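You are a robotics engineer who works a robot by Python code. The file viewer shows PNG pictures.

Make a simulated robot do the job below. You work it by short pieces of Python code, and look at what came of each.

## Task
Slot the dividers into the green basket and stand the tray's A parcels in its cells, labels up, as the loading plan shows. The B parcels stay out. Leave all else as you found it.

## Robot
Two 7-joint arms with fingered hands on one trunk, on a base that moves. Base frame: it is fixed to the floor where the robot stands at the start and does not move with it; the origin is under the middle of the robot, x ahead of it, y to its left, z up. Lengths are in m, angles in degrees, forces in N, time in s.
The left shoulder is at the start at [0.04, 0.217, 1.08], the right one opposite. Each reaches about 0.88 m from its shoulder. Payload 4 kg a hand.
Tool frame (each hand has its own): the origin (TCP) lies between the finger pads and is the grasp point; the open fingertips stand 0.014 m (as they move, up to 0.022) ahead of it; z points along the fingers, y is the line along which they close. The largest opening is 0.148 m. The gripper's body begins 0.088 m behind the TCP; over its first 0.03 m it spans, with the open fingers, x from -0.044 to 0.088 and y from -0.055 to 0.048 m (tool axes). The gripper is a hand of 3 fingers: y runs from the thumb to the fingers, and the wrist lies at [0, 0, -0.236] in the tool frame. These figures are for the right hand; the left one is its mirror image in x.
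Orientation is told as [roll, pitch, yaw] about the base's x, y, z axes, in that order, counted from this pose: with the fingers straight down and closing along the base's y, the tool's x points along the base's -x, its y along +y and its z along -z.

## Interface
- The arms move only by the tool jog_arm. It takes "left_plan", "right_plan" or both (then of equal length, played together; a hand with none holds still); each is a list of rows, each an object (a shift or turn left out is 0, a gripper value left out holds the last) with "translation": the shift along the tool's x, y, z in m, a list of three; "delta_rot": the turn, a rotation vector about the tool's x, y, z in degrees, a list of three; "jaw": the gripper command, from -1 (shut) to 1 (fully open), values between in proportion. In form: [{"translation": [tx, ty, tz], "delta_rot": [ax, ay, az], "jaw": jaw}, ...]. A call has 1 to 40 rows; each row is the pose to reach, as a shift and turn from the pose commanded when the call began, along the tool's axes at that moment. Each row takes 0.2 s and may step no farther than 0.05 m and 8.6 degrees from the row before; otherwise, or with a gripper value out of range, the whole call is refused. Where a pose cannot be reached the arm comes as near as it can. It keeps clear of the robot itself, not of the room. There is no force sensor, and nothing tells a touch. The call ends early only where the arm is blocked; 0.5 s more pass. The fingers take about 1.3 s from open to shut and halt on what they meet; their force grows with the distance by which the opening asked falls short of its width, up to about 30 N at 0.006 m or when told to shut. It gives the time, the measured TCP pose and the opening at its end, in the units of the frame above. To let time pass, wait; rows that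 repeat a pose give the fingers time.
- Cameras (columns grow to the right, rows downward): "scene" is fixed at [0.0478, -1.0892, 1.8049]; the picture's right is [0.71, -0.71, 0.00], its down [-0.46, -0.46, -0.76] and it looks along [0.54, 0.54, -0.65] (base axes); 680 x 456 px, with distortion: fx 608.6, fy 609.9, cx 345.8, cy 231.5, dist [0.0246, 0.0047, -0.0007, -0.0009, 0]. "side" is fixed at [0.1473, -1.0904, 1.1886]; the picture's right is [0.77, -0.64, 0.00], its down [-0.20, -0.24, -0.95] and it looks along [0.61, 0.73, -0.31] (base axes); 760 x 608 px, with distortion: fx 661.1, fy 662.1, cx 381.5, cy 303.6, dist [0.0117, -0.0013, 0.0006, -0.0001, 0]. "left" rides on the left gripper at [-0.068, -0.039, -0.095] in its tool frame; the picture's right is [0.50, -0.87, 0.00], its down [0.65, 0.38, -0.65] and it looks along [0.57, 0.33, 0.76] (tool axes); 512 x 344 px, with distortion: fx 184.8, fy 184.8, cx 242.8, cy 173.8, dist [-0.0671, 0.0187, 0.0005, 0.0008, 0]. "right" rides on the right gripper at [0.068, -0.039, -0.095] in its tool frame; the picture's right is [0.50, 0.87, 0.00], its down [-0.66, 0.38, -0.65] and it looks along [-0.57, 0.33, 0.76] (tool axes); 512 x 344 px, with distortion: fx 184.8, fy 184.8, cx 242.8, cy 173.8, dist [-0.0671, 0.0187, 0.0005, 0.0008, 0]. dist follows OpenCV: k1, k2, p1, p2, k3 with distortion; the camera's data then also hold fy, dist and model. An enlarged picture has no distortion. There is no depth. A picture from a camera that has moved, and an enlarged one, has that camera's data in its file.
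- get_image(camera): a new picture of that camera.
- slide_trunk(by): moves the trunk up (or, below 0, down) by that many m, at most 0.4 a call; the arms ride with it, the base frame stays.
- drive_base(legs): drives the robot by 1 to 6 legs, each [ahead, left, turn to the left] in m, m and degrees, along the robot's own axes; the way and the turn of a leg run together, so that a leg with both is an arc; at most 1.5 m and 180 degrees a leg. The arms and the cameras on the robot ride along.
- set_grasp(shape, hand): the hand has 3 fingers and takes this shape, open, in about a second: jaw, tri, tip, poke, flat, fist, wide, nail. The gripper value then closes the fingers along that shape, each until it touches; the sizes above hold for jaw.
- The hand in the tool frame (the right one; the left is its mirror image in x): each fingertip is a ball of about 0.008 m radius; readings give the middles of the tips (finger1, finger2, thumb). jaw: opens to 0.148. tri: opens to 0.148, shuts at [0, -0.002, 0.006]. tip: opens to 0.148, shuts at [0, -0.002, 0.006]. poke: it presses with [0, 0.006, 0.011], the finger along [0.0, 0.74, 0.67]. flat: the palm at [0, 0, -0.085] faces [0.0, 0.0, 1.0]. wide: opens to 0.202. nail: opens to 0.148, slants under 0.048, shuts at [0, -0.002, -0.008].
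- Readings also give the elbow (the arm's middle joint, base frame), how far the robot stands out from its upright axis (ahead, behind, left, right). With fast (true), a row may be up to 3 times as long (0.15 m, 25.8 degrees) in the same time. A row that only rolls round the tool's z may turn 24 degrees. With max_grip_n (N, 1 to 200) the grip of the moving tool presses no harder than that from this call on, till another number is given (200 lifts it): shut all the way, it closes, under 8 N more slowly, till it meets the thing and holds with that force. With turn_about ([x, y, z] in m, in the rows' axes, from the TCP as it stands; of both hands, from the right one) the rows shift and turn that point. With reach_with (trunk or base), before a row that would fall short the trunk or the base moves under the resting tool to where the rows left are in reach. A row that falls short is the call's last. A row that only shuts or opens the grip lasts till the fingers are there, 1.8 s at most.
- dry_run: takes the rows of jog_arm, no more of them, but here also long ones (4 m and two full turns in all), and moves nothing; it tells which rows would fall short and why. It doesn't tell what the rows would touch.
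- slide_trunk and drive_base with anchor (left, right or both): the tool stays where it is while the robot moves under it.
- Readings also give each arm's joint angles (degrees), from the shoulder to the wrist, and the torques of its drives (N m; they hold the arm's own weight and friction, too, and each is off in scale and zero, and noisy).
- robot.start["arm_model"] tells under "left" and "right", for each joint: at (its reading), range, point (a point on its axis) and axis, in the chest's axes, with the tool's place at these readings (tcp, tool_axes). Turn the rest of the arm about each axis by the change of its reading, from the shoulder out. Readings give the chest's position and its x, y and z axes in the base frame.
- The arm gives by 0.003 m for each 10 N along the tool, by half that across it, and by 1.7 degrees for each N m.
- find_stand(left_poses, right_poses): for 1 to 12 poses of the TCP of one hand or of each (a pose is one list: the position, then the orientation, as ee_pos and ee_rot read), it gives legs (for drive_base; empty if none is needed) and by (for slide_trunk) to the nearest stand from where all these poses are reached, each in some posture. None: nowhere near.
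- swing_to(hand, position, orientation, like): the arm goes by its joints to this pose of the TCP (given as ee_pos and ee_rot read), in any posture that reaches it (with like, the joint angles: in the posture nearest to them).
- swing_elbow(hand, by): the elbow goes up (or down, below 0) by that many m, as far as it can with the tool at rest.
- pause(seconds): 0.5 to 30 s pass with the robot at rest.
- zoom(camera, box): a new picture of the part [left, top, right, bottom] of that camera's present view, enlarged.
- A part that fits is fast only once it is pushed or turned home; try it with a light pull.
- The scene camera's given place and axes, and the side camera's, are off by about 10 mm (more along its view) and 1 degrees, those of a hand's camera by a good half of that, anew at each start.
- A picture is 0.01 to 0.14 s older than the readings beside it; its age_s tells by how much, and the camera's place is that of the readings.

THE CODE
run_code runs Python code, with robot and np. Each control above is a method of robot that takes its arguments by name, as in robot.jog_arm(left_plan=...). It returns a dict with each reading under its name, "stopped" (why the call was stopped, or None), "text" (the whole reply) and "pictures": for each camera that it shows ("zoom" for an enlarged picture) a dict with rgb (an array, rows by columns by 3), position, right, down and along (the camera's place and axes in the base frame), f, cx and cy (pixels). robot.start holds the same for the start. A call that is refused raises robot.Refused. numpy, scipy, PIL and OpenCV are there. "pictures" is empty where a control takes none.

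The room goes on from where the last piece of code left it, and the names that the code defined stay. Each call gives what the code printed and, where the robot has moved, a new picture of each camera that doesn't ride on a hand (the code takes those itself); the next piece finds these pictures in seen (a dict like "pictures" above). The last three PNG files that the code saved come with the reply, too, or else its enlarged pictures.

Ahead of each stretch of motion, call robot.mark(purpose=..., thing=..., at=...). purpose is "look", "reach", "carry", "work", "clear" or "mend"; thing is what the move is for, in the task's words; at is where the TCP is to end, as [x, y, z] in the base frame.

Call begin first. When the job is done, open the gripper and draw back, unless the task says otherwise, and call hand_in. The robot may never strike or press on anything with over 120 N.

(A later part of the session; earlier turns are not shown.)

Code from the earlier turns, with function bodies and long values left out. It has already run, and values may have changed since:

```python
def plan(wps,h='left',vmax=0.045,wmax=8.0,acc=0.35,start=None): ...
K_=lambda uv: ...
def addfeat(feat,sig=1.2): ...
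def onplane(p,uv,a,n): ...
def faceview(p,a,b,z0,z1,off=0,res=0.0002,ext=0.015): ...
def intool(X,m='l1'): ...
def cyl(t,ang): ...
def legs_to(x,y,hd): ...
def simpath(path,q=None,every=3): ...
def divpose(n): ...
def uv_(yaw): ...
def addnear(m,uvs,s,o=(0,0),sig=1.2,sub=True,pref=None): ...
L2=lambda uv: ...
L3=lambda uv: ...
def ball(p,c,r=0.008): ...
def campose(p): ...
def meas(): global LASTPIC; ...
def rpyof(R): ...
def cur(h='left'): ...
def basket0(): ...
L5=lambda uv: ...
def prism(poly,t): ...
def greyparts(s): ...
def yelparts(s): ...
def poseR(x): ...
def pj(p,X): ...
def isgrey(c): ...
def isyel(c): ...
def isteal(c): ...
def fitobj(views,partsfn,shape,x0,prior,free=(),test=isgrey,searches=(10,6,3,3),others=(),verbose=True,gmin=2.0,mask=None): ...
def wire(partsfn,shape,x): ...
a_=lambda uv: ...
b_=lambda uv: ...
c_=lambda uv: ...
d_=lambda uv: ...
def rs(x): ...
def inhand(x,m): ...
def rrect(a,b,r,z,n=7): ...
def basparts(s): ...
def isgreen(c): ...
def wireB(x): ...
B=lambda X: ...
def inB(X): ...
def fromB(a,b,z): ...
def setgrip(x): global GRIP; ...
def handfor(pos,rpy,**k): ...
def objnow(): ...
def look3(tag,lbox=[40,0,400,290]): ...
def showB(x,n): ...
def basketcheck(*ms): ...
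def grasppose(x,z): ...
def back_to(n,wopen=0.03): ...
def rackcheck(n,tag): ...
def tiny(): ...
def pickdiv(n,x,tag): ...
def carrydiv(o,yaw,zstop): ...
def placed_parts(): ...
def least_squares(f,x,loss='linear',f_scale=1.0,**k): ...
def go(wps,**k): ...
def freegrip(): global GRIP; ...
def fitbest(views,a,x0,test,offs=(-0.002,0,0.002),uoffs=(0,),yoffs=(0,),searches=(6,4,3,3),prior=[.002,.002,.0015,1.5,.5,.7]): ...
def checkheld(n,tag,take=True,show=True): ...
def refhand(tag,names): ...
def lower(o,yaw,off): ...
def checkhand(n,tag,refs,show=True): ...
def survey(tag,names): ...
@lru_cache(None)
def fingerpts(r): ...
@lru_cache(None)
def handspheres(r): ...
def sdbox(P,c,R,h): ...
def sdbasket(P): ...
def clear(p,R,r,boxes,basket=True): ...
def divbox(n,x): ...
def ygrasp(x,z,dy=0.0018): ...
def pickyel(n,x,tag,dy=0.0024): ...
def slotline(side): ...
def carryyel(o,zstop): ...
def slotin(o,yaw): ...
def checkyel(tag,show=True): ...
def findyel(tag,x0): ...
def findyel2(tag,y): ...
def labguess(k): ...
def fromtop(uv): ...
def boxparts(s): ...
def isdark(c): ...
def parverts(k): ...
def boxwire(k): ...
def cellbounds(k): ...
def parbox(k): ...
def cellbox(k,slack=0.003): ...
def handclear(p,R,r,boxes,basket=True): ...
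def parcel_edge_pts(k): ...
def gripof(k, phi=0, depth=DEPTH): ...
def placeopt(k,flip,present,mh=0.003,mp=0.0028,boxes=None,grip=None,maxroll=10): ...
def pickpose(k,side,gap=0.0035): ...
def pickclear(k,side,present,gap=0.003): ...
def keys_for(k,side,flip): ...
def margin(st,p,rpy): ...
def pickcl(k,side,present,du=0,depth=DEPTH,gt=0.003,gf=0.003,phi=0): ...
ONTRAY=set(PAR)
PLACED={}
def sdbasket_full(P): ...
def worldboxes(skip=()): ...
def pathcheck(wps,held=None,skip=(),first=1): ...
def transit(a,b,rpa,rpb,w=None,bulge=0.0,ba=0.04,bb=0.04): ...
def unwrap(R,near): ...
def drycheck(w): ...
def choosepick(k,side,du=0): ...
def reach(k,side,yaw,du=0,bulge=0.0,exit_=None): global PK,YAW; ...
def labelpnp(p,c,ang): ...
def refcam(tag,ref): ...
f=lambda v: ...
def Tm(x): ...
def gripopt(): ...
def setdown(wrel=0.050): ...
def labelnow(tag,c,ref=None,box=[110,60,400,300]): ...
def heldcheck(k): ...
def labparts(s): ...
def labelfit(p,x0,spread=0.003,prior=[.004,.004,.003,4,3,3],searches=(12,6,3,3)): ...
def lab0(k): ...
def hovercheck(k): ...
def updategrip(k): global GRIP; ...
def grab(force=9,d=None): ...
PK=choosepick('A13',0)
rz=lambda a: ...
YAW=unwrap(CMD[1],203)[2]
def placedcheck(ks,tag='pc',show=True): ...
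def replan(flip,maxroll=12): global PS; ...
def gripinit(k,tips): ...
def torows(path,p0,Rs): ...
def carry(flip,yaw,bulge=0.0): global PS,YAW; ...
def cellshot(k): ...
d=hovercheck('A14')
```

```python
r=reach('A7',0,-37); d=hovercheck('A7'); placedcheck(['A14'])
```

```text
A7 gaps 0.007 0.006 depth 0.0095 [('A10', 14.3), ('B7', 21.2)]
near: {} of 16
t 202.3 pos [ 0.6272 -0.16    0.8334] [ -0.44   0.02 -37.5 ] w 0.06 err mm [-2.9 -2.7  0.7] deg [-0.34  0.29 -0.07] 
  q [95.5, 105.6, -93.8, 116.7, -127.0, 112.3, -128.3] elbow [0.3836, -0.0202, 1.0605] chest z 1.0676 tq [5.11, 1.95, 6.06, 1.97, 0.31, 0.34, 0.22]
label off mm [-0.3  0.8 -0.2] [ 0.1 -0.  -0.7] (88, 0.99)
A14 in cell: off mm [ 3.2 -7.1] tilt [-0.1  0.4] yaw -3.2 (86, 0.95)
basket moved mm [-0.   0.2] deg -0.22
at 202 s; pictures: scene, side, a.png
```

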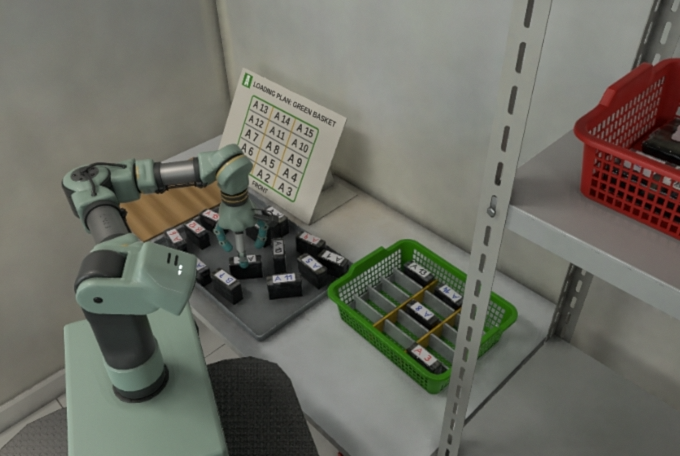

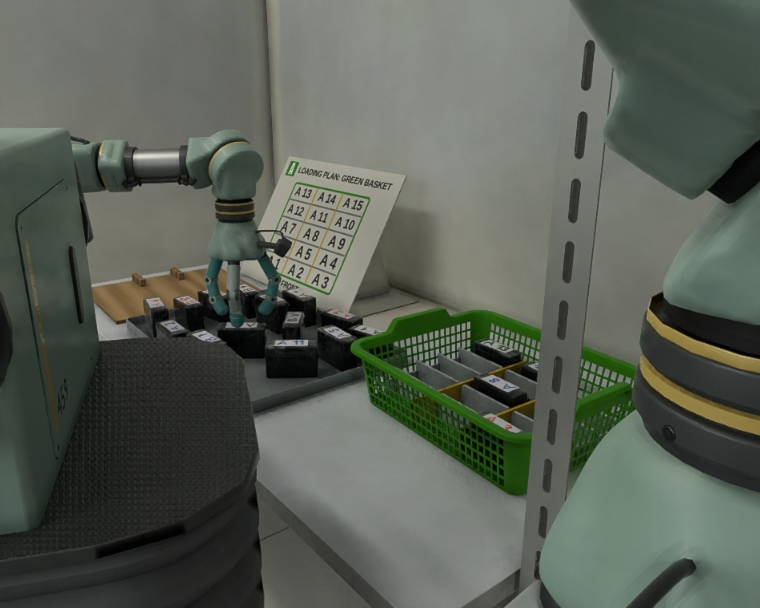

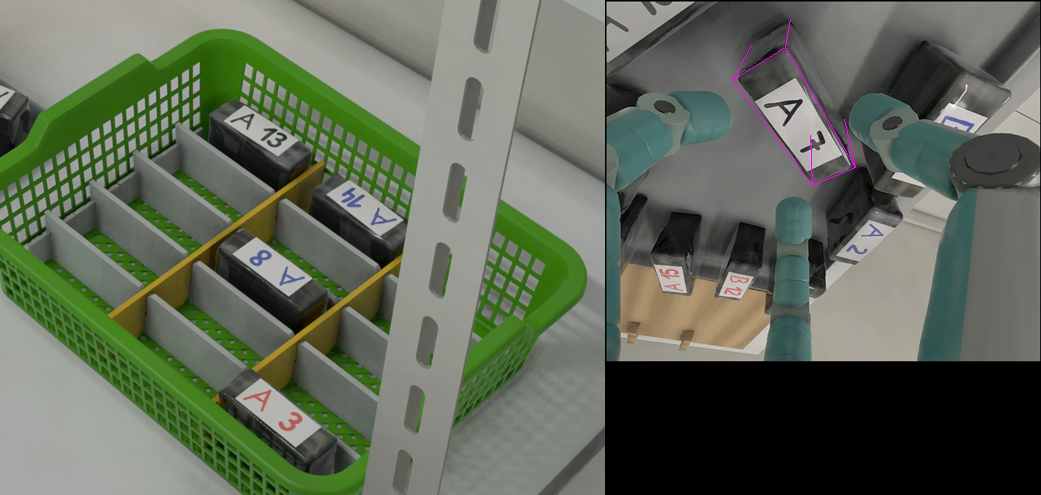

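```python
grab(9,d); carry(0,-94)
```

```text
t 204.9 pos [ 0.6306 -0.1557  0.8013] [  0.03   0.05 -37.55] w 0.0396 err mm [ 0.7  1.1 -1.3] deg [ 0.06  0.02 -0.13] 
  q [94.5, 105.2, -99.4, 115.6, -125.8, 103.8, -124.8] elbow [0.3858, -0.0219, 1.057] chest z 1.0676 tq [5.12, 2.55, 5.47, 1.76, 0.33, 0.22, 0.17]
tips [[-0.026, 0.015, 0.006], [0.022, 0.013, 0.007], [0.0, -0.031, 0.006]]
label moved [ 1.1  3.1 -0.3] [ 0.1 -0.3  1.3] (139, 0.92)
grip [ 0.0007 -0.0088  0.0509] roll -0.1
place dc [ 0.  -0.1] z,roll,pitch [ 6.4 -0.2 -0. ] low 6.4 hand [ -0.1  -0.  -93.7]
near: {} of 16
t 208.8 pos [ 0.805  -0.4751  0.8527] [ -0.1    0.09 -93.5 ] w 0.039 err mm [2.5 1.2 0.7] deg [ 0.09 -0.02  0.22] 
  q [86.4, 49.6, -80.4, 85.9, -133.3, 119.2, -163.3] elbow [0.64, -0.2486, 1.0649] chest z 1.0699 tq [20.88, 4.73, 6.11, 1.74, 0.31, 0.22, 0.1]
in hand [ 0.0018 -0.0074  0.0502] [ 3.   1.8 -0.9] tips [[-0.019, 0.01, 0.004], [0.017, 0.01, 0.005], [-0.0, -0.03, 0.007]] fit (158, 1.0)
place dc [-0.2 -0. ] z,roll,pitch [7.1 2.9 1.8] low 5.1 hand [ -0.1  -0.  -92.8]
at 209 s; pictures: scene, side, a.png
```

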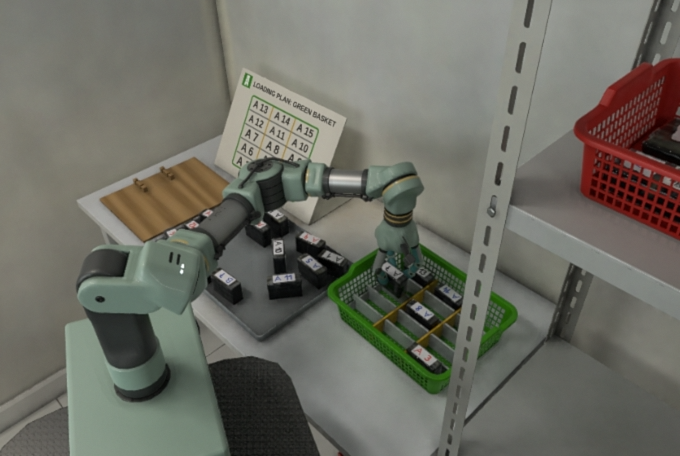

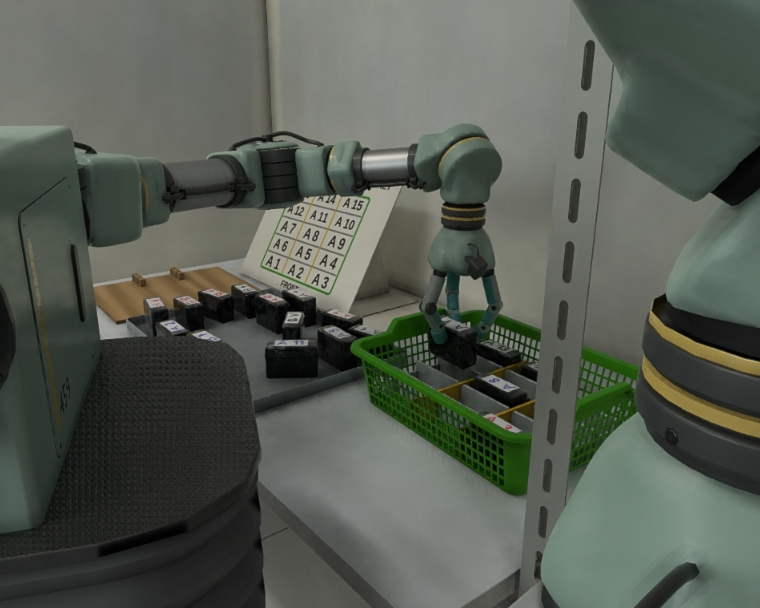

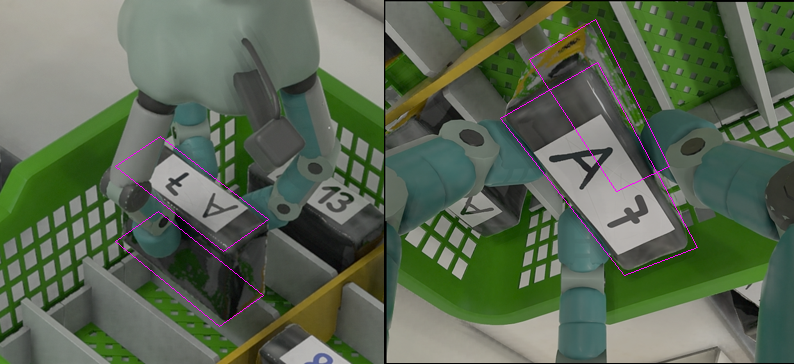

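```python
setdown(); cellshot('A7')
```

```text
t 210.2 pos [ 0.8006 -0.4774  0.8058] [  0.14  -0.21 -93.01] w 0.039 err mm [-0.3 -0.3 -2.2] deg [-0.21 -0.21 -0.19] 
  q [80.4, 49.9, -79.3, 87.1, -133.6, 113.1, -159.0] elbow [0.6368, -0.2456, 1.0338] chest z 1.0698 tq [20.44, 4.85, 5.92, 2.21, 0.24, 0.18, 0.16]
t 211.5 pos [ 0.8005 -0.4775  0.8058] [  0.15  -0.21 -93.01] w 0.0495 err mm [-0.3 -0.3 -1.5] deg [-0.15 -0.15 -0.13] 
  q [80.4, 49.9, -79.3, 87.1, -133.6, 113.1, -159.0] elbow [0.6368, -0.2456, 1.0338] chest z 1.0699 tq [21.02, 5.76, 5.68, 2.6, 0.25, 0.26, 0.15]
A7 released: off mm [-2.  -0.9 -2.6] tilt [ 0.1 -0.4] yaw 1.9 (98, 1.0) tips [[-0.026, 0.015, 0.004], [0.024, 0.017, 0.004], [-0.001, -0.034, 0.006]]
at 212 s; pictures: scene, side, a.png
```

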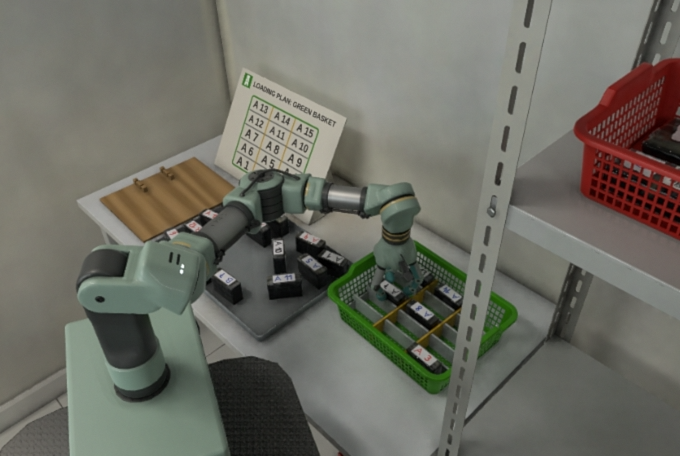

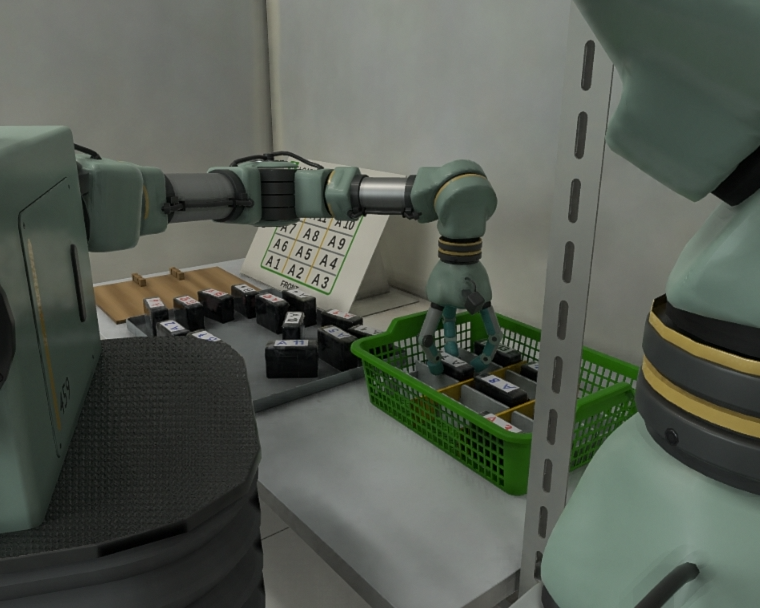

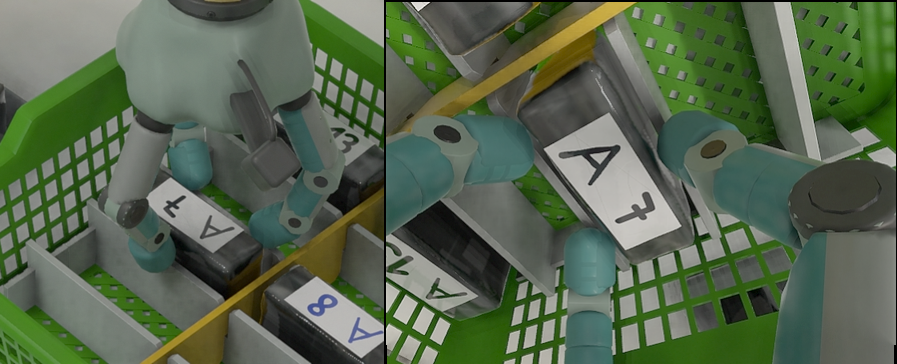

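```python
save=set(ONTRAY)
def tryorder(order):
    global ONTRAY
    ONTRAY=set(save)
    for k,side,du in order:
        choosepick(k,side,du); ONTRAY.discard(k)
    ONTRAY=set(save)
print('old'); tryorder([('A15',1,-0.004),('A2',1,0),('A9',1,0),('A4',1,0),('A12',1,0),('A10',1,0),('A11',1,0),('A5',0,0),('A1',1,0),('A6',1,0)])
print('new'); tryorder([('A2',1,0),('A9',1,0),('A4',1,0),('A12',1,0),('A11',1,0),('A15',1,-0.004),('A5',0,0),('A10',1,0),('A1',1,0),('A6',1,0)])
```

```text
old
A15 gaps 0.0025 0.0025 depth 0.0078 [('B12', -0.3), ('B4', 0.6)]
A2 gaps 0.007 0.006 depth 0.0095 [('B7', 27.1), ('A6', 37.0)]
A9 gaps 0.003 0.003 depth 0.008 [('A1', 3.1), ('A10', 4.9)]
A4 gaps 0.004 0.0035 depth 0.0085 [('A12', 2.6), ('B4', 22.9)]
A12 gaps 0.007 0.006 depth 0.0095 [('B4', 27.3), ('A10', 27.5)]
A10 gaps 0.007 0.006 depth 0.0095 [('A5', 23.6), ('A11', 38.8)]
A11 gaps 0.007 0.006 depth 0.0095 [('A5', 32.1), ('B7', 53.8)]
A5 gaps 0.007 0.006 depth 0.0095 [('A1', 4.2), ('B7', 118.6)]
A1 gaps 0.007 0.006 depth 0.0095 [('B7', 158.0), ('B4', 220.5)]
A6 gaps 0.007 0.006 depth 0.0095 [('B12', 4.2), ('B4', 110.4)]
new
A2 gaps 0.007 0.006 depth 0.0095 [('B7', 27.1), ('A6', 37.0)]
A9 gaps 0.003 0.003 depth 0.008 [('A1', 3.1), ('A10', 4.9)]
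A4 gaps 0.004 0.0035 depth 0.0085 [('A12', 2.6), ('B4', 22.9)]
A12 gaps 0.007 0.006 depth 0.0095 [('B4', 27.3), ('A10', 27.5)]
A11 gaps 0.007 0.006 depth 0.0095 [('A10', 16.6), ('A5', 32.1)]
A15 gaps 0.0025 0.0025 depth 0.0078 [('B12', -0.3), ('B4', 0.6)]
A5 gaps 0.007 0.006 depth 0.0095 [('A1', 4.2), ('A10', 49.8)]
A10 gaps 0.007 0.006 depth 0.0095 [('A1', 52.7), ('B7', 72.7)]
A1 gaps 0.007 0.006 depth 0.0095 [('B7', 158.0), ('B4', 220.5)]
A6 gaps 0.007 0.006 depth 0.0095 [('B12', 4.2), ('B4', 110.4)]
at 212 s; pictures: none, as the robot has not moved
```

```python
def reach(k,side,yaw,du=0,bulge=0.0,exit_=None,pk=None):
    global PK,YAW
    PK=pk or choosepick(k,side,du); p,R=cur(); a=unwrap(R,YAW); b=unwrap(PK['R'],yaw); g=PK['p']
    up=p+[0,0,0.03] if exit_ is None else exit_
    A=np.array([p[0],p[1],0.89]); Bp=np.array([g[0],g[1],0.872]); dirn=(Bp-A)/np.linalg.norm(Bp-A)
    a2=np.array([a[0]*0.4,a[1]*0.4,a[2]])
    w=[dict(p=up,v=0.022,b=0.012)]+transit(A+dirn*0.008,Bp-dirn*0.008,a2,b,w=PK['w'],bulge=bulge,ba=0.03,bb=0.035)+[dict(p=g+[0,0,0.03],rpy=b,v=0.025)]
    m=pathcheck(w,skip=[j for j in list(PLACED)[-1:]]); drycheck(w); assert m>-0.001
    n=len(plan(w,wmax=8.2)); print('rows',n); assert n<=40
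    robot.mark(purpose='reach',thing='parcel '+k,at=[float(v) for v in g]); YAW=b[2]
    return go(w,tol=0.007,wmax=8.2)
r=reach('A2',1,90); d=hovercheck('A2'); placedcheck(['A7'])
```

```text
A2 gaps 0.007 0.006 depth 0.0095 [('B7', 27.1), ('A6', 37.0)]
near: {} of 30
rows 29
t 217.8 pos [ 0.5301 -0.0877  0.8288] [ 0.12  0.22 90.45] w 0.0596 err mm [-0.4 -1.2  0.6] deg [-0.22  0.12  0.1 ] 
  q [84.4, 125.1, -89.7, 122.2, -121.1, 102.0, -9.6] elbow [0.2589, -0.0106, 1.0908] chest z 1.0721 tq [-0.16, 5.9, 5.31, 1.98, 0.12, 0.11, 0.17]
label off mm [-1.1 -1.  -0.1] [ 0.  -0.4  0. ] (87, 0.95)
A7 in cell: off mm [-3.2 -2.3] tilt [0.2 0.2] yaw 1.8 (85, 1.0)
basket moved mm [-0.   0.2] deg -0.22
at 218 s; pictures: scene, side, a.png
```

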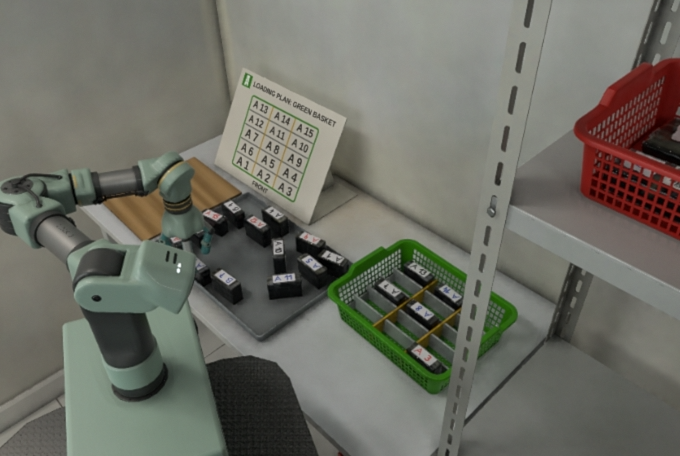

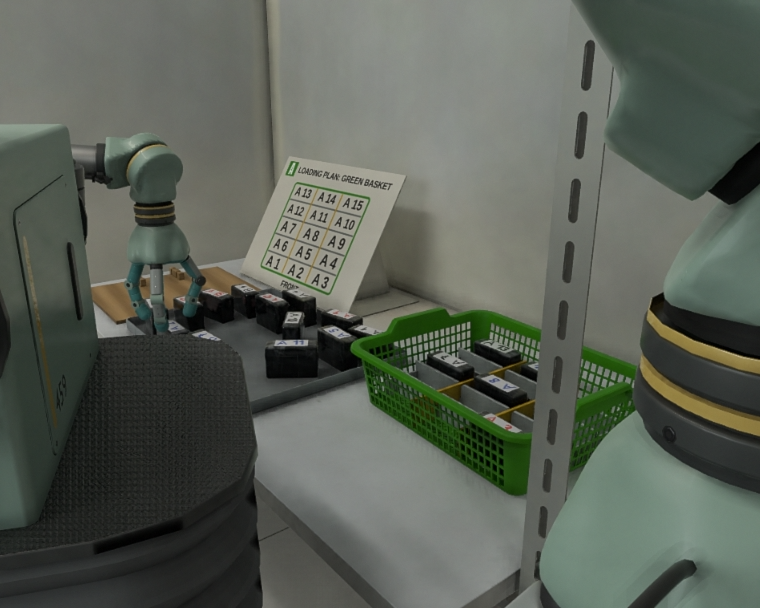

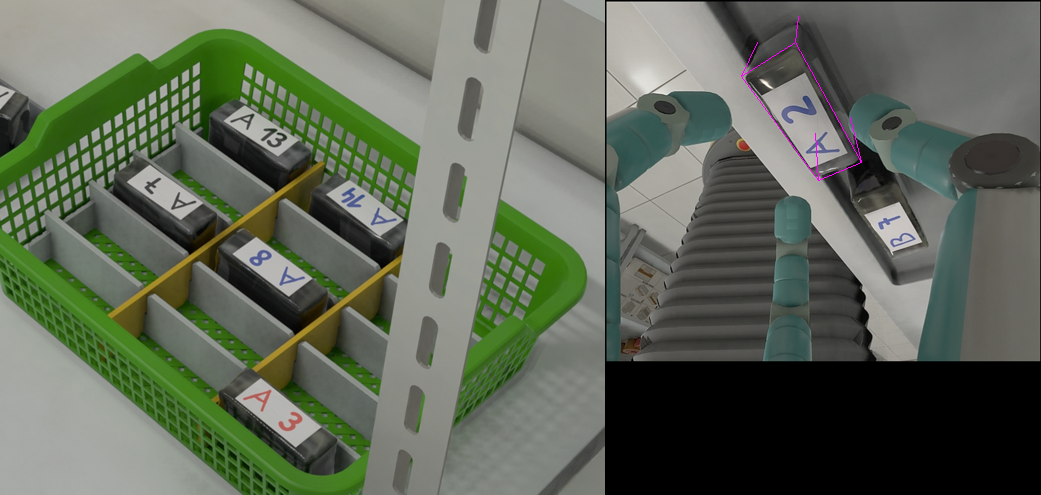

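```python
grab(9,d); carry(1,86)
```

```text
t 220.5 pos [ 0.5303 -0.0869  0.7975] [ 0.08  0.12 90.42] w 0.0405 err mm [ 0.5  0.3 -0.8] deg [-0.12  0.08  0.07] 
  q [86.3, 124.6, -95.6, 121.8, -122.5, 97.9, -7.5] elbow [0.2633, -0.0126, 1.0779] chest z 1.0675 tq [-0.53, 4.6, 5.28, 1.85, 0.23, 0.24, 0.22]
tips [[-0.02, 0.015, 0.004], [0.02, 0.014, 0.005], [0.0, -0.029, 0.006]]
label moved [-2.1  0.1 -0.4] [ 1.4 -0.6  0.4] (153, 0.98)
grip [-0.0006 -0.0061  0.0469] roll 1.3
place dc [ 3.6 -0. ] z,roll,pitch [10.9  5.  -0. ] low 9.7 hand [ 3.7 -0.  86.3]
near: {} of 19
t 225.3 pos [ 0.6985 -0.5632  0.8476] [ 3.76  0.01 86.28] w 0.0386 err mm [-1.   0.4 -1.8] deg [-0.01  0.08 -0.  ] 
  q [78.4, 41.6, -71.0, 102.7, -139.4, 129.7, 33.9] elbow [0.6498, -0.2956, 1.0269] chest z 1.0757 tq [21.89, 5.02, 5.78, 2.62, 0.33, 0.34, 0.16]
in hand [-0.0001 -0.0057  0.0469] [3.  0.4 0.1] tips [[-0.017, 0.013, 0.003], [0.017, 0.013, 0.004], [-0.001, -0.029, 0.006]] fit (155, 1.0)
place dc [ 2.5 -0. ] z,roll,pitch [11.3  7.3  0.9] low 9.0 hand [ 4.3  0.5 86.2]
at 225 s; pictures: scene, side, a.png
```

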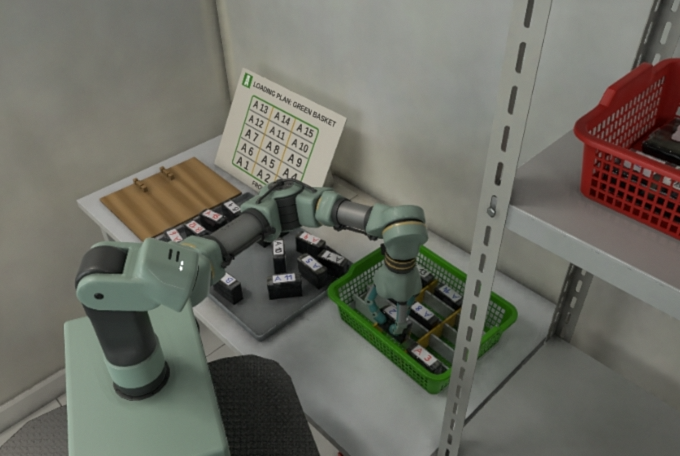

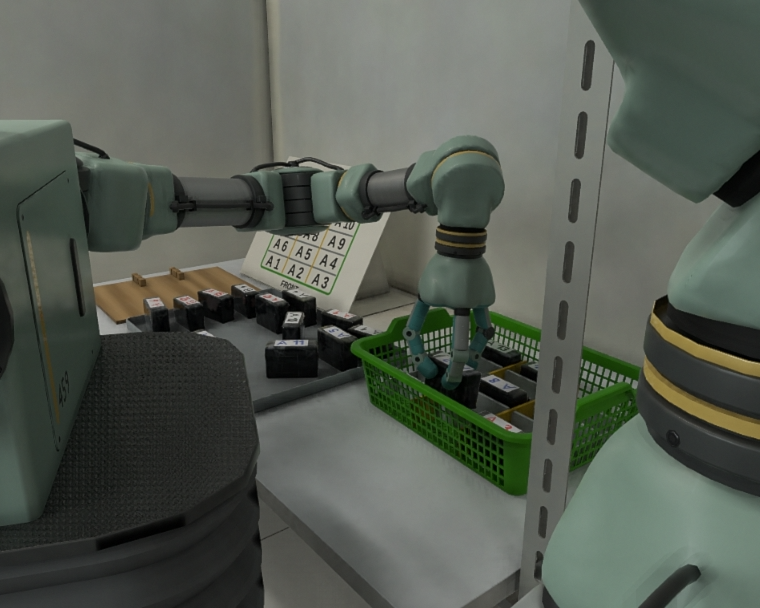

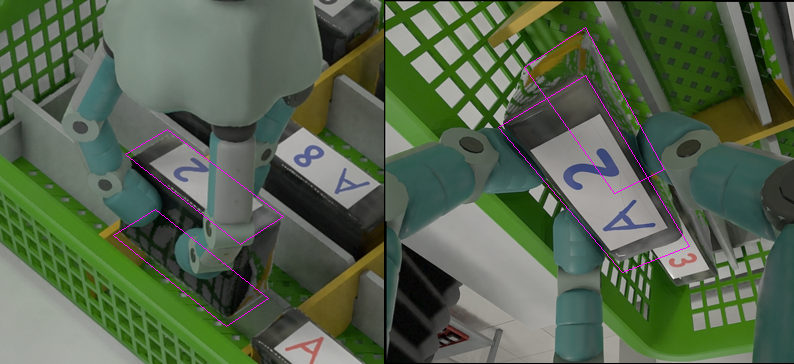

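```python
setdown(); cellshot('A2')
```

```text
t 226.7 pos [ 0.6997 -0.5619  0.8107] [ 4.07  0.26 86.33] w 0.0386 err mm [0.3 0.7 1.5] deg [ 0.24 -0.22  0.16] 
  q [73.7, 41.8, -70.9, 101.9, -140.4, 125.4, 34.8] elbow [0.6435, -0.2935, 1.008] chest z 1.0757 tq [20.8, 6.55, 5.84, 2.77, 0.12, 0.08, 0.17]
t 228.1 pos [ 0.6998 -0.5619  0.8105] [ 4.04  0.37 86.32] w 0.049 err mm [0.3 0.5 0.9] deg [ 0.06 -0.17  0.11] 
  q [73.7, 41.8, -70.9, 102.0, -140.4, 125.4, 34.8] elbow [0.6467, -0.2897, 1.0057] chest z 1.0757 tq [20.96, 5.6, 5.49, 2.92, 0.29, 0.31, 0.1]
A2 released: off mm [ 5.4  1.6 -1.7] tilt [ 0.1 -0.3] yaw -1.8 (90, 0.99) tips [[-0.027, 0.016, 0.006], [0.027, 0.018, 0.006], [-0.0, -0.033, 0.005]]
at 228 s; pictures: scene, side, a.png
```

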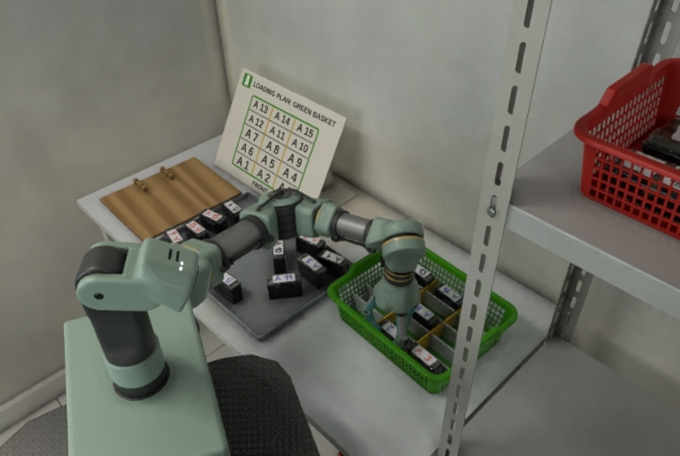

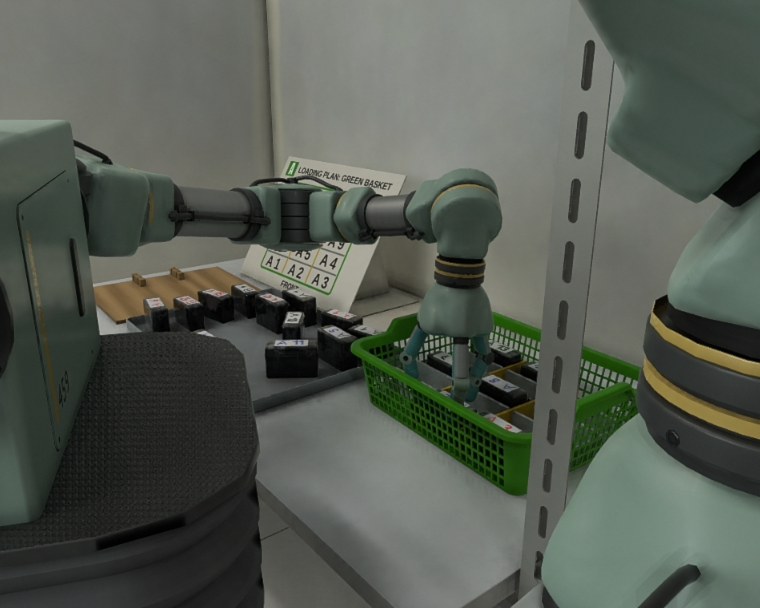

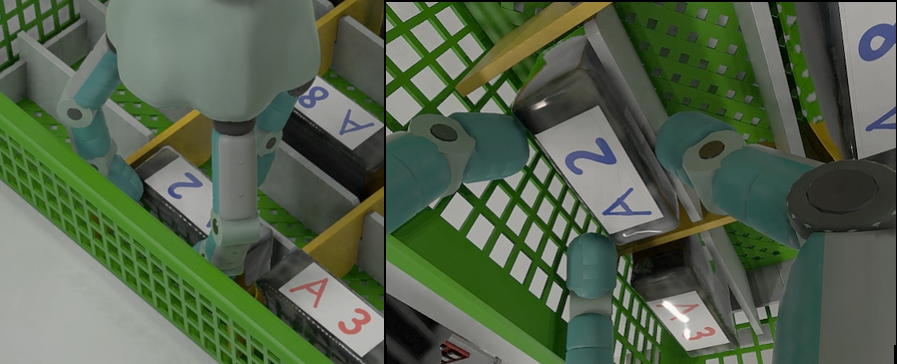

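```python
r=reach('A9',1,100); d=hovercheck('A9'); placedcheck(['A2'])
```

```text
A9 gaps 0.003 0.003 depth 0.008 [('A1', 3.1), ('A10', 4.9)]
near: {} of 14
rows 14
t 232.0 pos [ 0.7799 -0.2216  0.8297] [ 0.15 -0.31 99.99] w 0.0498 err mm [ 0.9 -1.7 -1.1] deg [ 0.28  0.2  -0.39] 
  q [75.1, 79.4, -73.3, 88.5, -129.7, 112.6, 6.4] elbow [0.5293, -0.0966, 1.0611] chest z 1.0761 tq [13.95, 7.69, 5.97, 2.57, 0.18, 0.36, 0.22]
label off mm [-1.9 -2.5  0.3] [0.1 0.1 0. ] (87, 1.0)
A2 in cell: off mm [6.3 1.1] tilt [0.4 0. ] yaw -2.0 (92, 1.0)
basket moved mm [0.1 0.2] deg -0.22
at 232 s; pictures: scene, side, a.png
```

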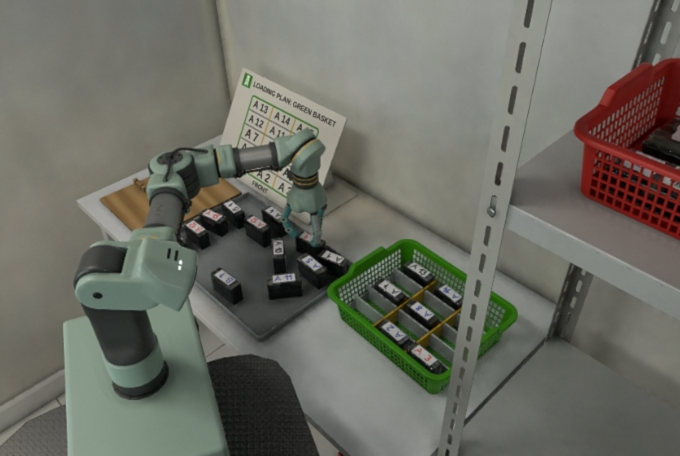

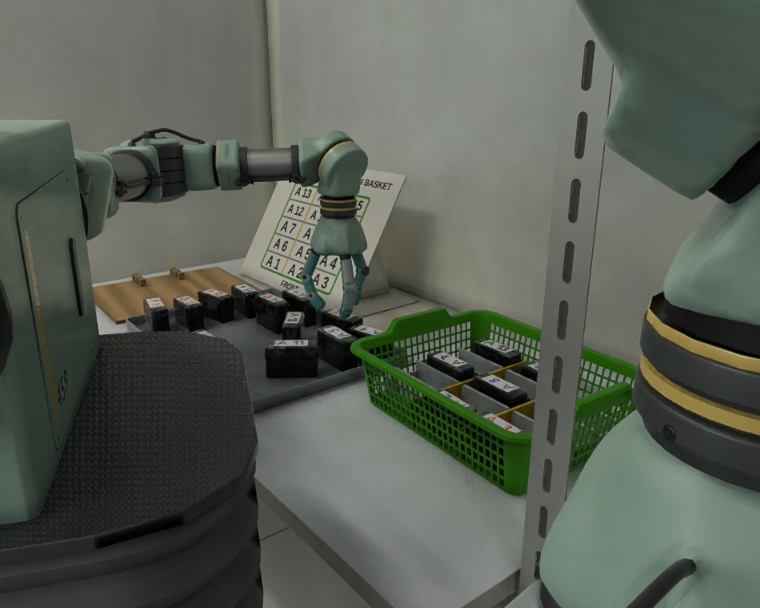

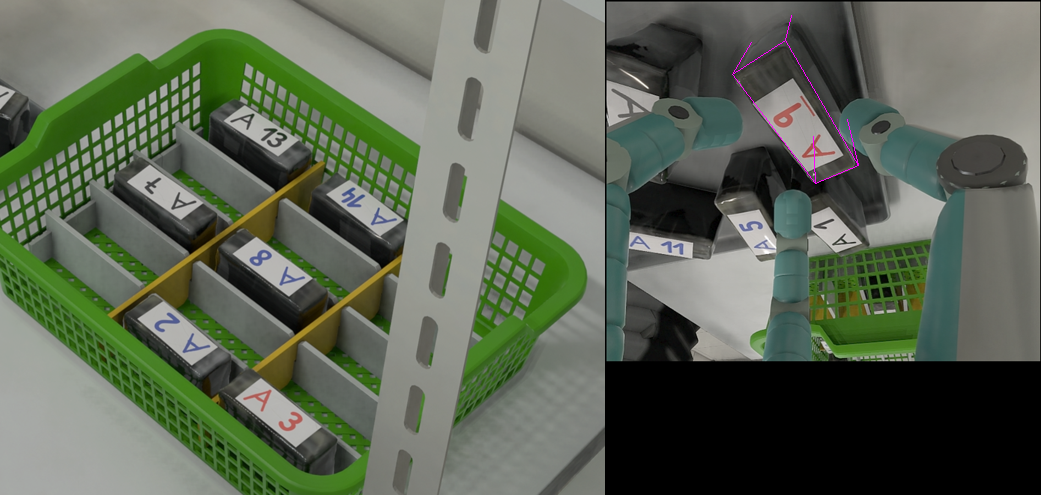

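```python
grab(9,d); carry(1,86)
```

```text
t 234.0 pos [ 0.7785 -0.2208  0.8001] [ -0.01   0.09 100.52] w 0.0402 err mm [ 0.7  0.5 -0.7] deg [-0.09 -0.03  0.15] 
  q [70.3, 79.7, -73.1, 88.9, -126.7, 105.5, 10.6] elbow [0.5254, -0.093, 1.0529] chest z 1.0761 tq [12.93, 9.24, 5.72, 2.0, 0.24, 0.19, 0.18]
tips [[-0.02, 0.016, 0.004], [0.022, 0.014, 0.005], [-0.0, -0.028, 0.007]]
label moved [-2.2 -1.1  0.7] [1.3 0.1 0.4] (154, 0.97)
grip [-0.0001 -0.0055  0.0488] roll 1.3
place dc [0.4 0.3] z,roll,pitch [8.4 1.4 0. ] low 8.1 hand [ 0.1  0.  86.3]
near: {} of 18
t 238.8 pos [ 0.7783 -0.659   0.8518] [-0.08  0.07 86.3 ] w 0.0389 err mm [1.8 2.7 1.6] deg [-0.08 -0.2   0.02] 
  q [85.2, 24.9, -77.7, 73.2, -139.3, 121.7, 26.4] elbow [0.6595, -0.4037, 1.0555] chest z 1.076 tq [24.75, 4.55, 5.47, 2.73, 0.24, 0.26, 0.17]
in hand [-0.0006 -0.0061  0.048 ] [ 1.7  0.  -0.5] tips [[-0.018, 0.014, 0.004], [0.018, 0.014, 0.004], [0.001, -0.029, 0.006]] fit (152, 0.99)
place dc [-0.1  1. ] z,roll,pitch [9.2 1.7 0.1] low 8.7 hand [ 0.1  0.  86.8]
at 239 s; pictures: scene, side, a.png
```

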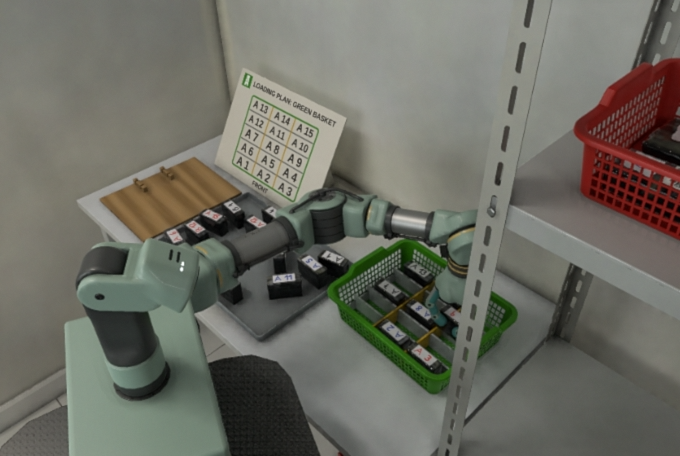

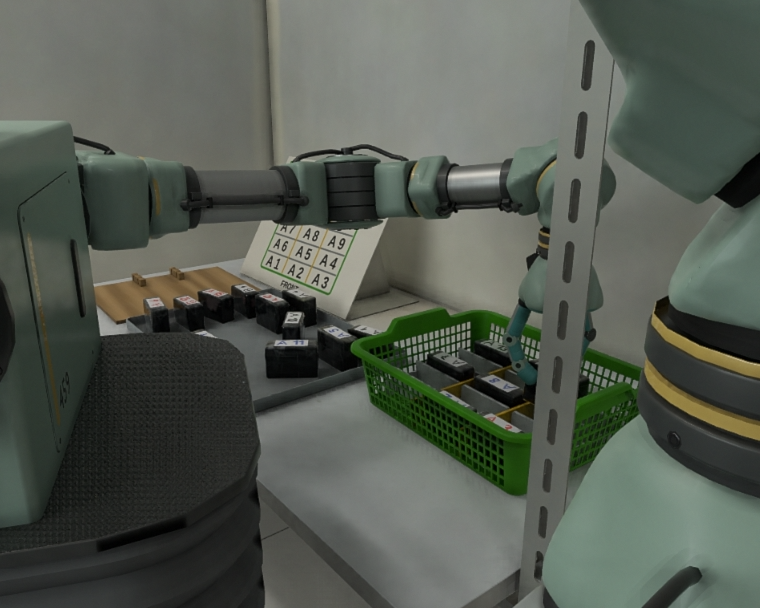

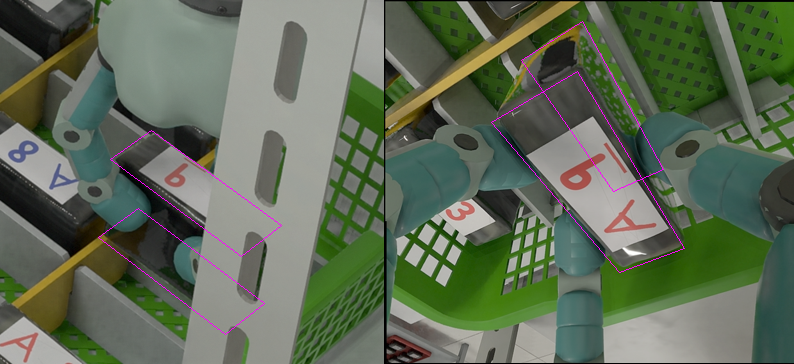

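```python
setdown(); cellshot('A9')
```

```text
t 240.4 pos [ 0.7741 -0.6612  0.8084] [-0.05  0.04 86.84] w 0.0389 err mm [-1.3  0.2  0.4] deg [-0.04 -0.13  0.03] 
  q [79.2, 24.4, -75.5, 73.5, -142.7, 118.8, 28.3] elbow [0.6546, -0.4034, 1.0196] chest z 1.0787 tq [24.32, 3.81, 5.48, 3.03, 0.18, 0.19, 0.21]
t 241.8 pos [ 0.7741 -0.6615  0.8083] [-0.06  0.04 86.84] w 0.0496 err mm [-1.  -0.2  0.2] deg [-0.03 -0.1   0.03] 
  q [79.2, 24.4, -75.5, 73.4, -142.8, 118.8, 28.3] elbow [0.6538, -0.407, 1.0185] chest z 1.0787 tq [24.7, 4.44, 5.07, 2.62, 0.24, 0.32, 0.1]
A9 released: off mm [0.3 0.3 1.1] tilt [-0.4 -0.2] yaw 2.3 (92, 0.99) tips [[-0.028, 0.017, 0.005], [0.028, 0.016, 0.005], [-0.0, -0.032, 0.005]]
at 242 s; pictures: scene, side, a.png
```

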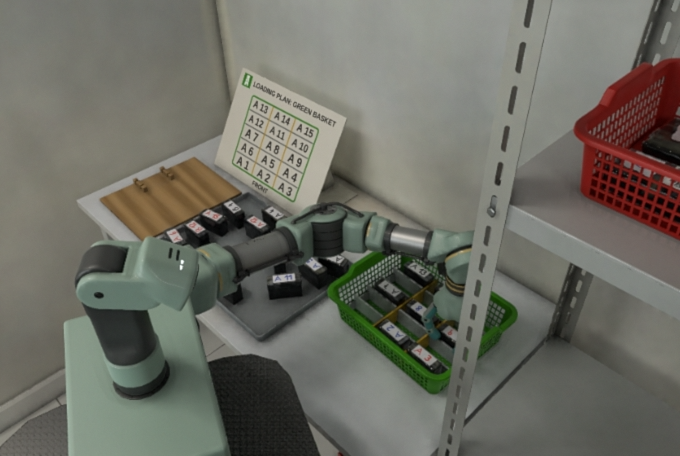

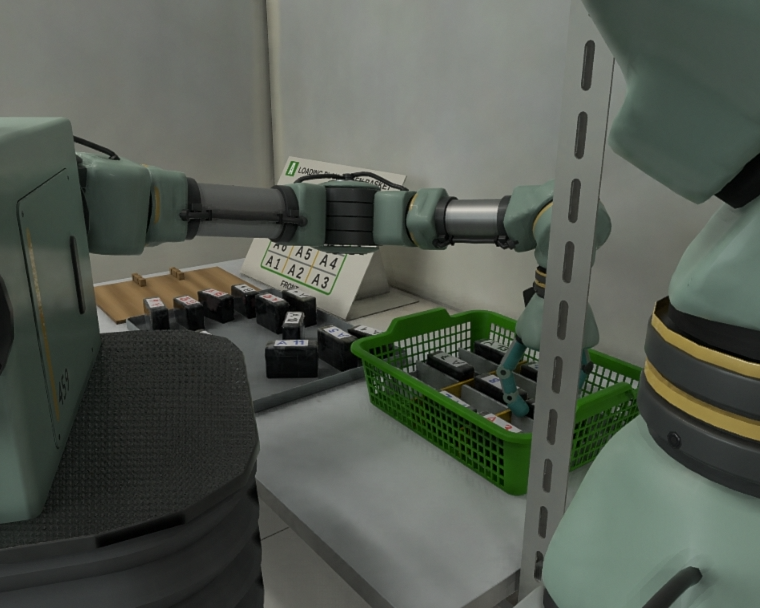

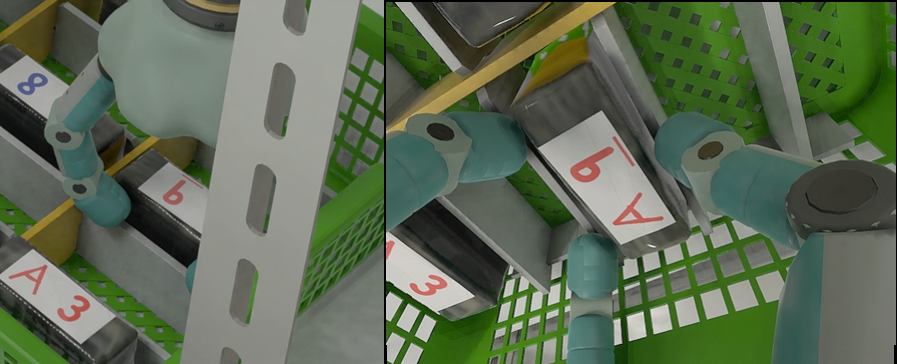

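```python
r=reach('A4',1,90); d=hovercheck('A4'); placedcheck(['A9'])
```

```text
A4 gaps 0.004 0.0035 depth 0.0085 [('A12', 2.6), ('B4', 22.9)]
near: {} of 19
rows 19
t 247.0 pos [ 0.778  -0.0847  0.8348] [ 0.23 -0.35 89.66] w 0.0523 err mm [-0.5 -2.3 -1.2] deg [ 0.35  0.23 -0.1 ] 
  q [80.8, 86.0, -80.2, 70.6, -126.7, 110.2, -26.8] elbow [0.4978, -0.0705, 1.0701] chest z 1.0751 tq [10.39, 7.13, 5.5, 1.95, 0.26, 0.15, 0.2]
label off mm [ 1.   1.1 -0.9] [-0.5 -0.9 -0.1] (88, 0.95)
A9 in cell: off mm [3.5 0.7] tilt [0.2 0.2] yaw 1.5 (58, 0.98)
basket moved mm [0.1 0.2] deg -0.22
at 247 s; pictures: scene, side, a.png
```

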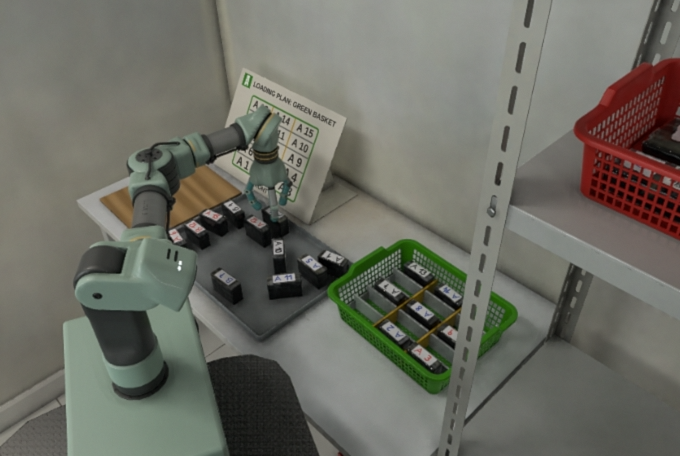

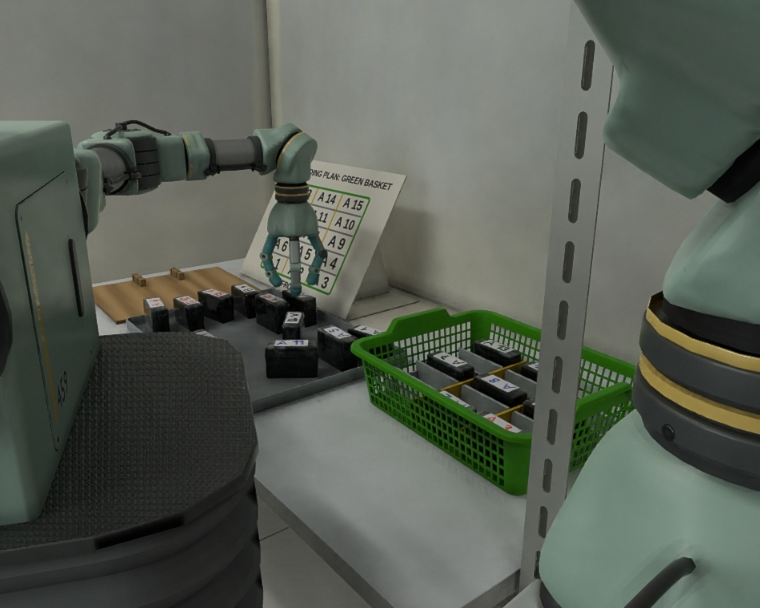

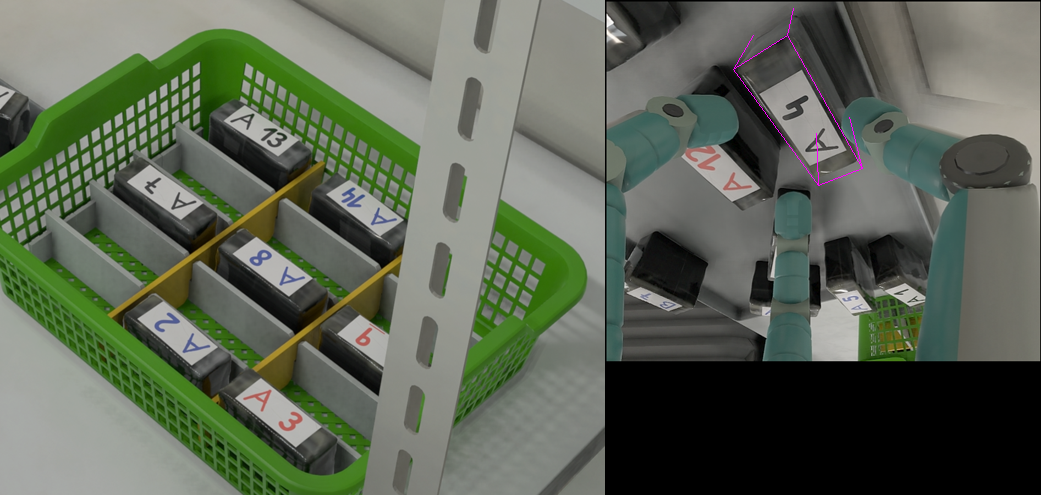

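```python
c,Rq,h=PLACED['A9']; PLACED['A9']=(np.array(c)+[-0.002,0,0.0015],Rq,h)
grab(9,d); carry(1,86)
```

```text
t 249.0 pos [ 0.7783 -0.0821  0.8061] [-0.15  0.17 89.62] w 0.0424 err mm [-0.8 -0.3  0.1] deg [-0.17 -0.15 -0.14] 
  q [76.4, 86.1, -81.3, 70.1, -121.0, 102.3, -23.7] elbow [0.497, -0.0691, 1.0675] chest z 1.0751 tq [10.53, 7.97, 5.5, 1.53, 0.32, 0.17, 0.18]
tips [[-0.023, 0.016, 0.004], [0.023, 0.014, 0.005], [0.0, -0.03, 0.006]]
label moved [ 0.3  1.3 -0.8] [ 0.2 -0.4  0.8] (152, 0.99)
grip [-0.0012 -0.0071  0.0553] roll 0.3
place dc [ 1.2 -0.1] z,roll,pitch [15.6  2.2 -0.5] low 14.7 hand [ 1.9 -0.5 86.3]
near: {} of 21
t 254.5 pos [ 0.7379 -0.6595  0.86  ] [ 1.7  -0.4  86.35] w 0.0404 err mm [3.7 1.4 2.6] deg [-0.14 -0.15  0.07] 
  q [85.0, 26.2, -76.5, 82.0, -139.3, 126.3, 31.3] elbow [0.6597, -0.3964, 1.0522] chest z 1.0717 tq [24.32, 4.36, 5.64, 2.58, 0.28, 0.18, 0.21]
in hand [-0.0012 -0.0051  0.055 ] [ 2.9 -0.1 -0.3] tips [[-0.017, 0.015, 0.002], [0.016, 0.014, 0.004], [0.0, -0.03, 0.006]] fit (142, 0.99)
place dc [ 0.6 -0.1] z,roll,pitch [15.8  3.8 -1. ] low 14.1 hand [ 0.9 -0.9 86.6]
at 255 s; pictures: scene, side, a.png
```

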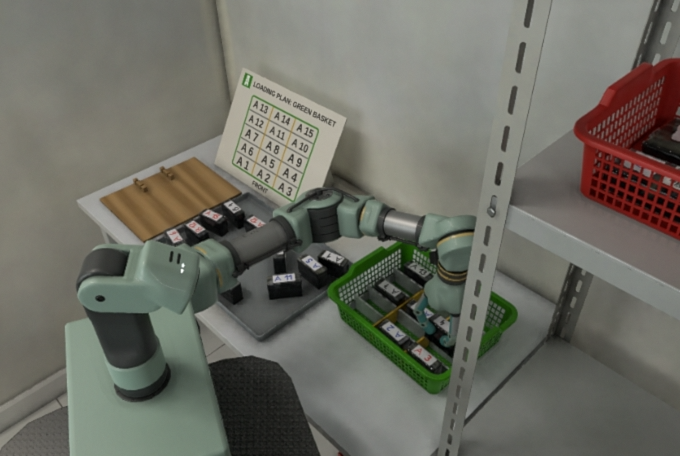

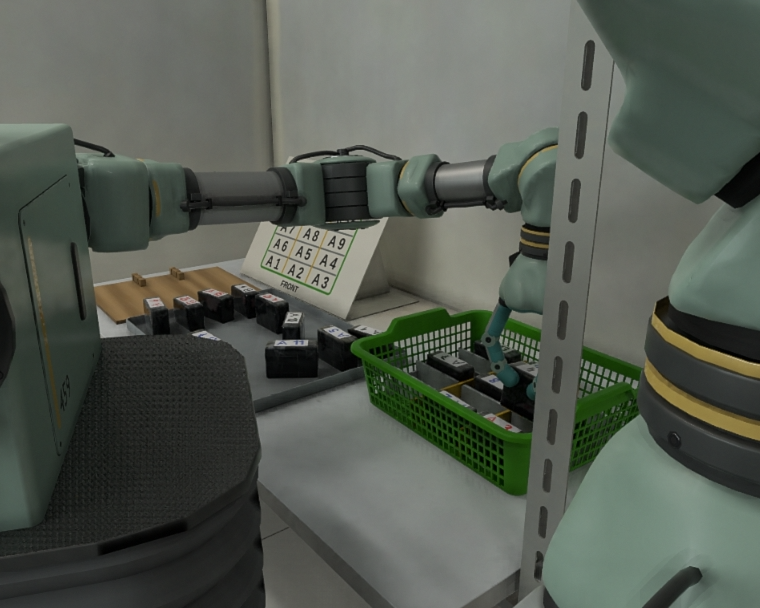

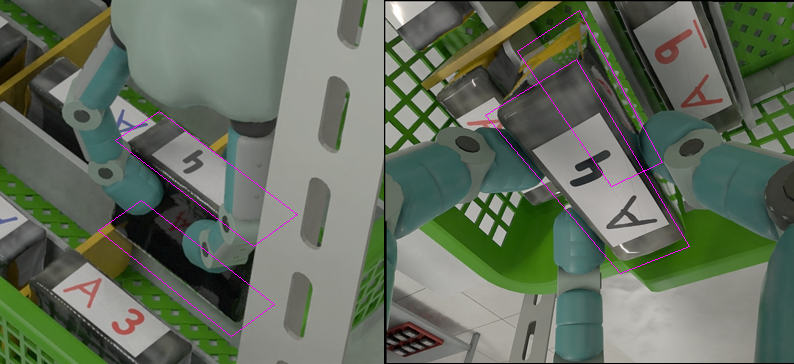

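```python
setdown(); cellshot('A4')
```

```text
t 255.9 pos [ 0.7337 -0.6615  0.8216] [ 0.83 -0.77 86.8 ] w 0.0404 err mm [-1.  -0.2  0.1] deg [-0.16 -0.06  0.24] 
  q [79.9, 25.9, -75.3, 83.8, -143.2, 124.2, 34.1] elbow [0.659, -0.3947, 1.0212] chest z 1.0742 tq [24.05, 4.54, 5.93, 3.21, 0.14, 0.2, 0.22]
t 257.1 pos [ 0.7335 -0.6613  0.8218] [ 0.83 -0.82 86.81] w 0.0502 err mm [-0.8  0.1  0.3] deg [-0.06 -0.05  0.17] 
  q [79.9, 26.0, -75.3, 83.8, -143.2, 124.2, 34.1] elbow [0.659, -0.3947, 1.0212] chest z 1.0742 tq [23.54, 4.05, 5.58, 2.97, 0.24, 0.23, 0.17]
A4 released: off mm [ 2.6 -3.9 -2.9] tilt [ 0.1 -0.8] yaw 0.7 (91, 0.99) tips [[-0.029, 0.016, 0.007], [0.029, 0.016, 0.006], [0.0, -0.034, 0.006]]
at 257 s; pictures: scene, side, a.png
```

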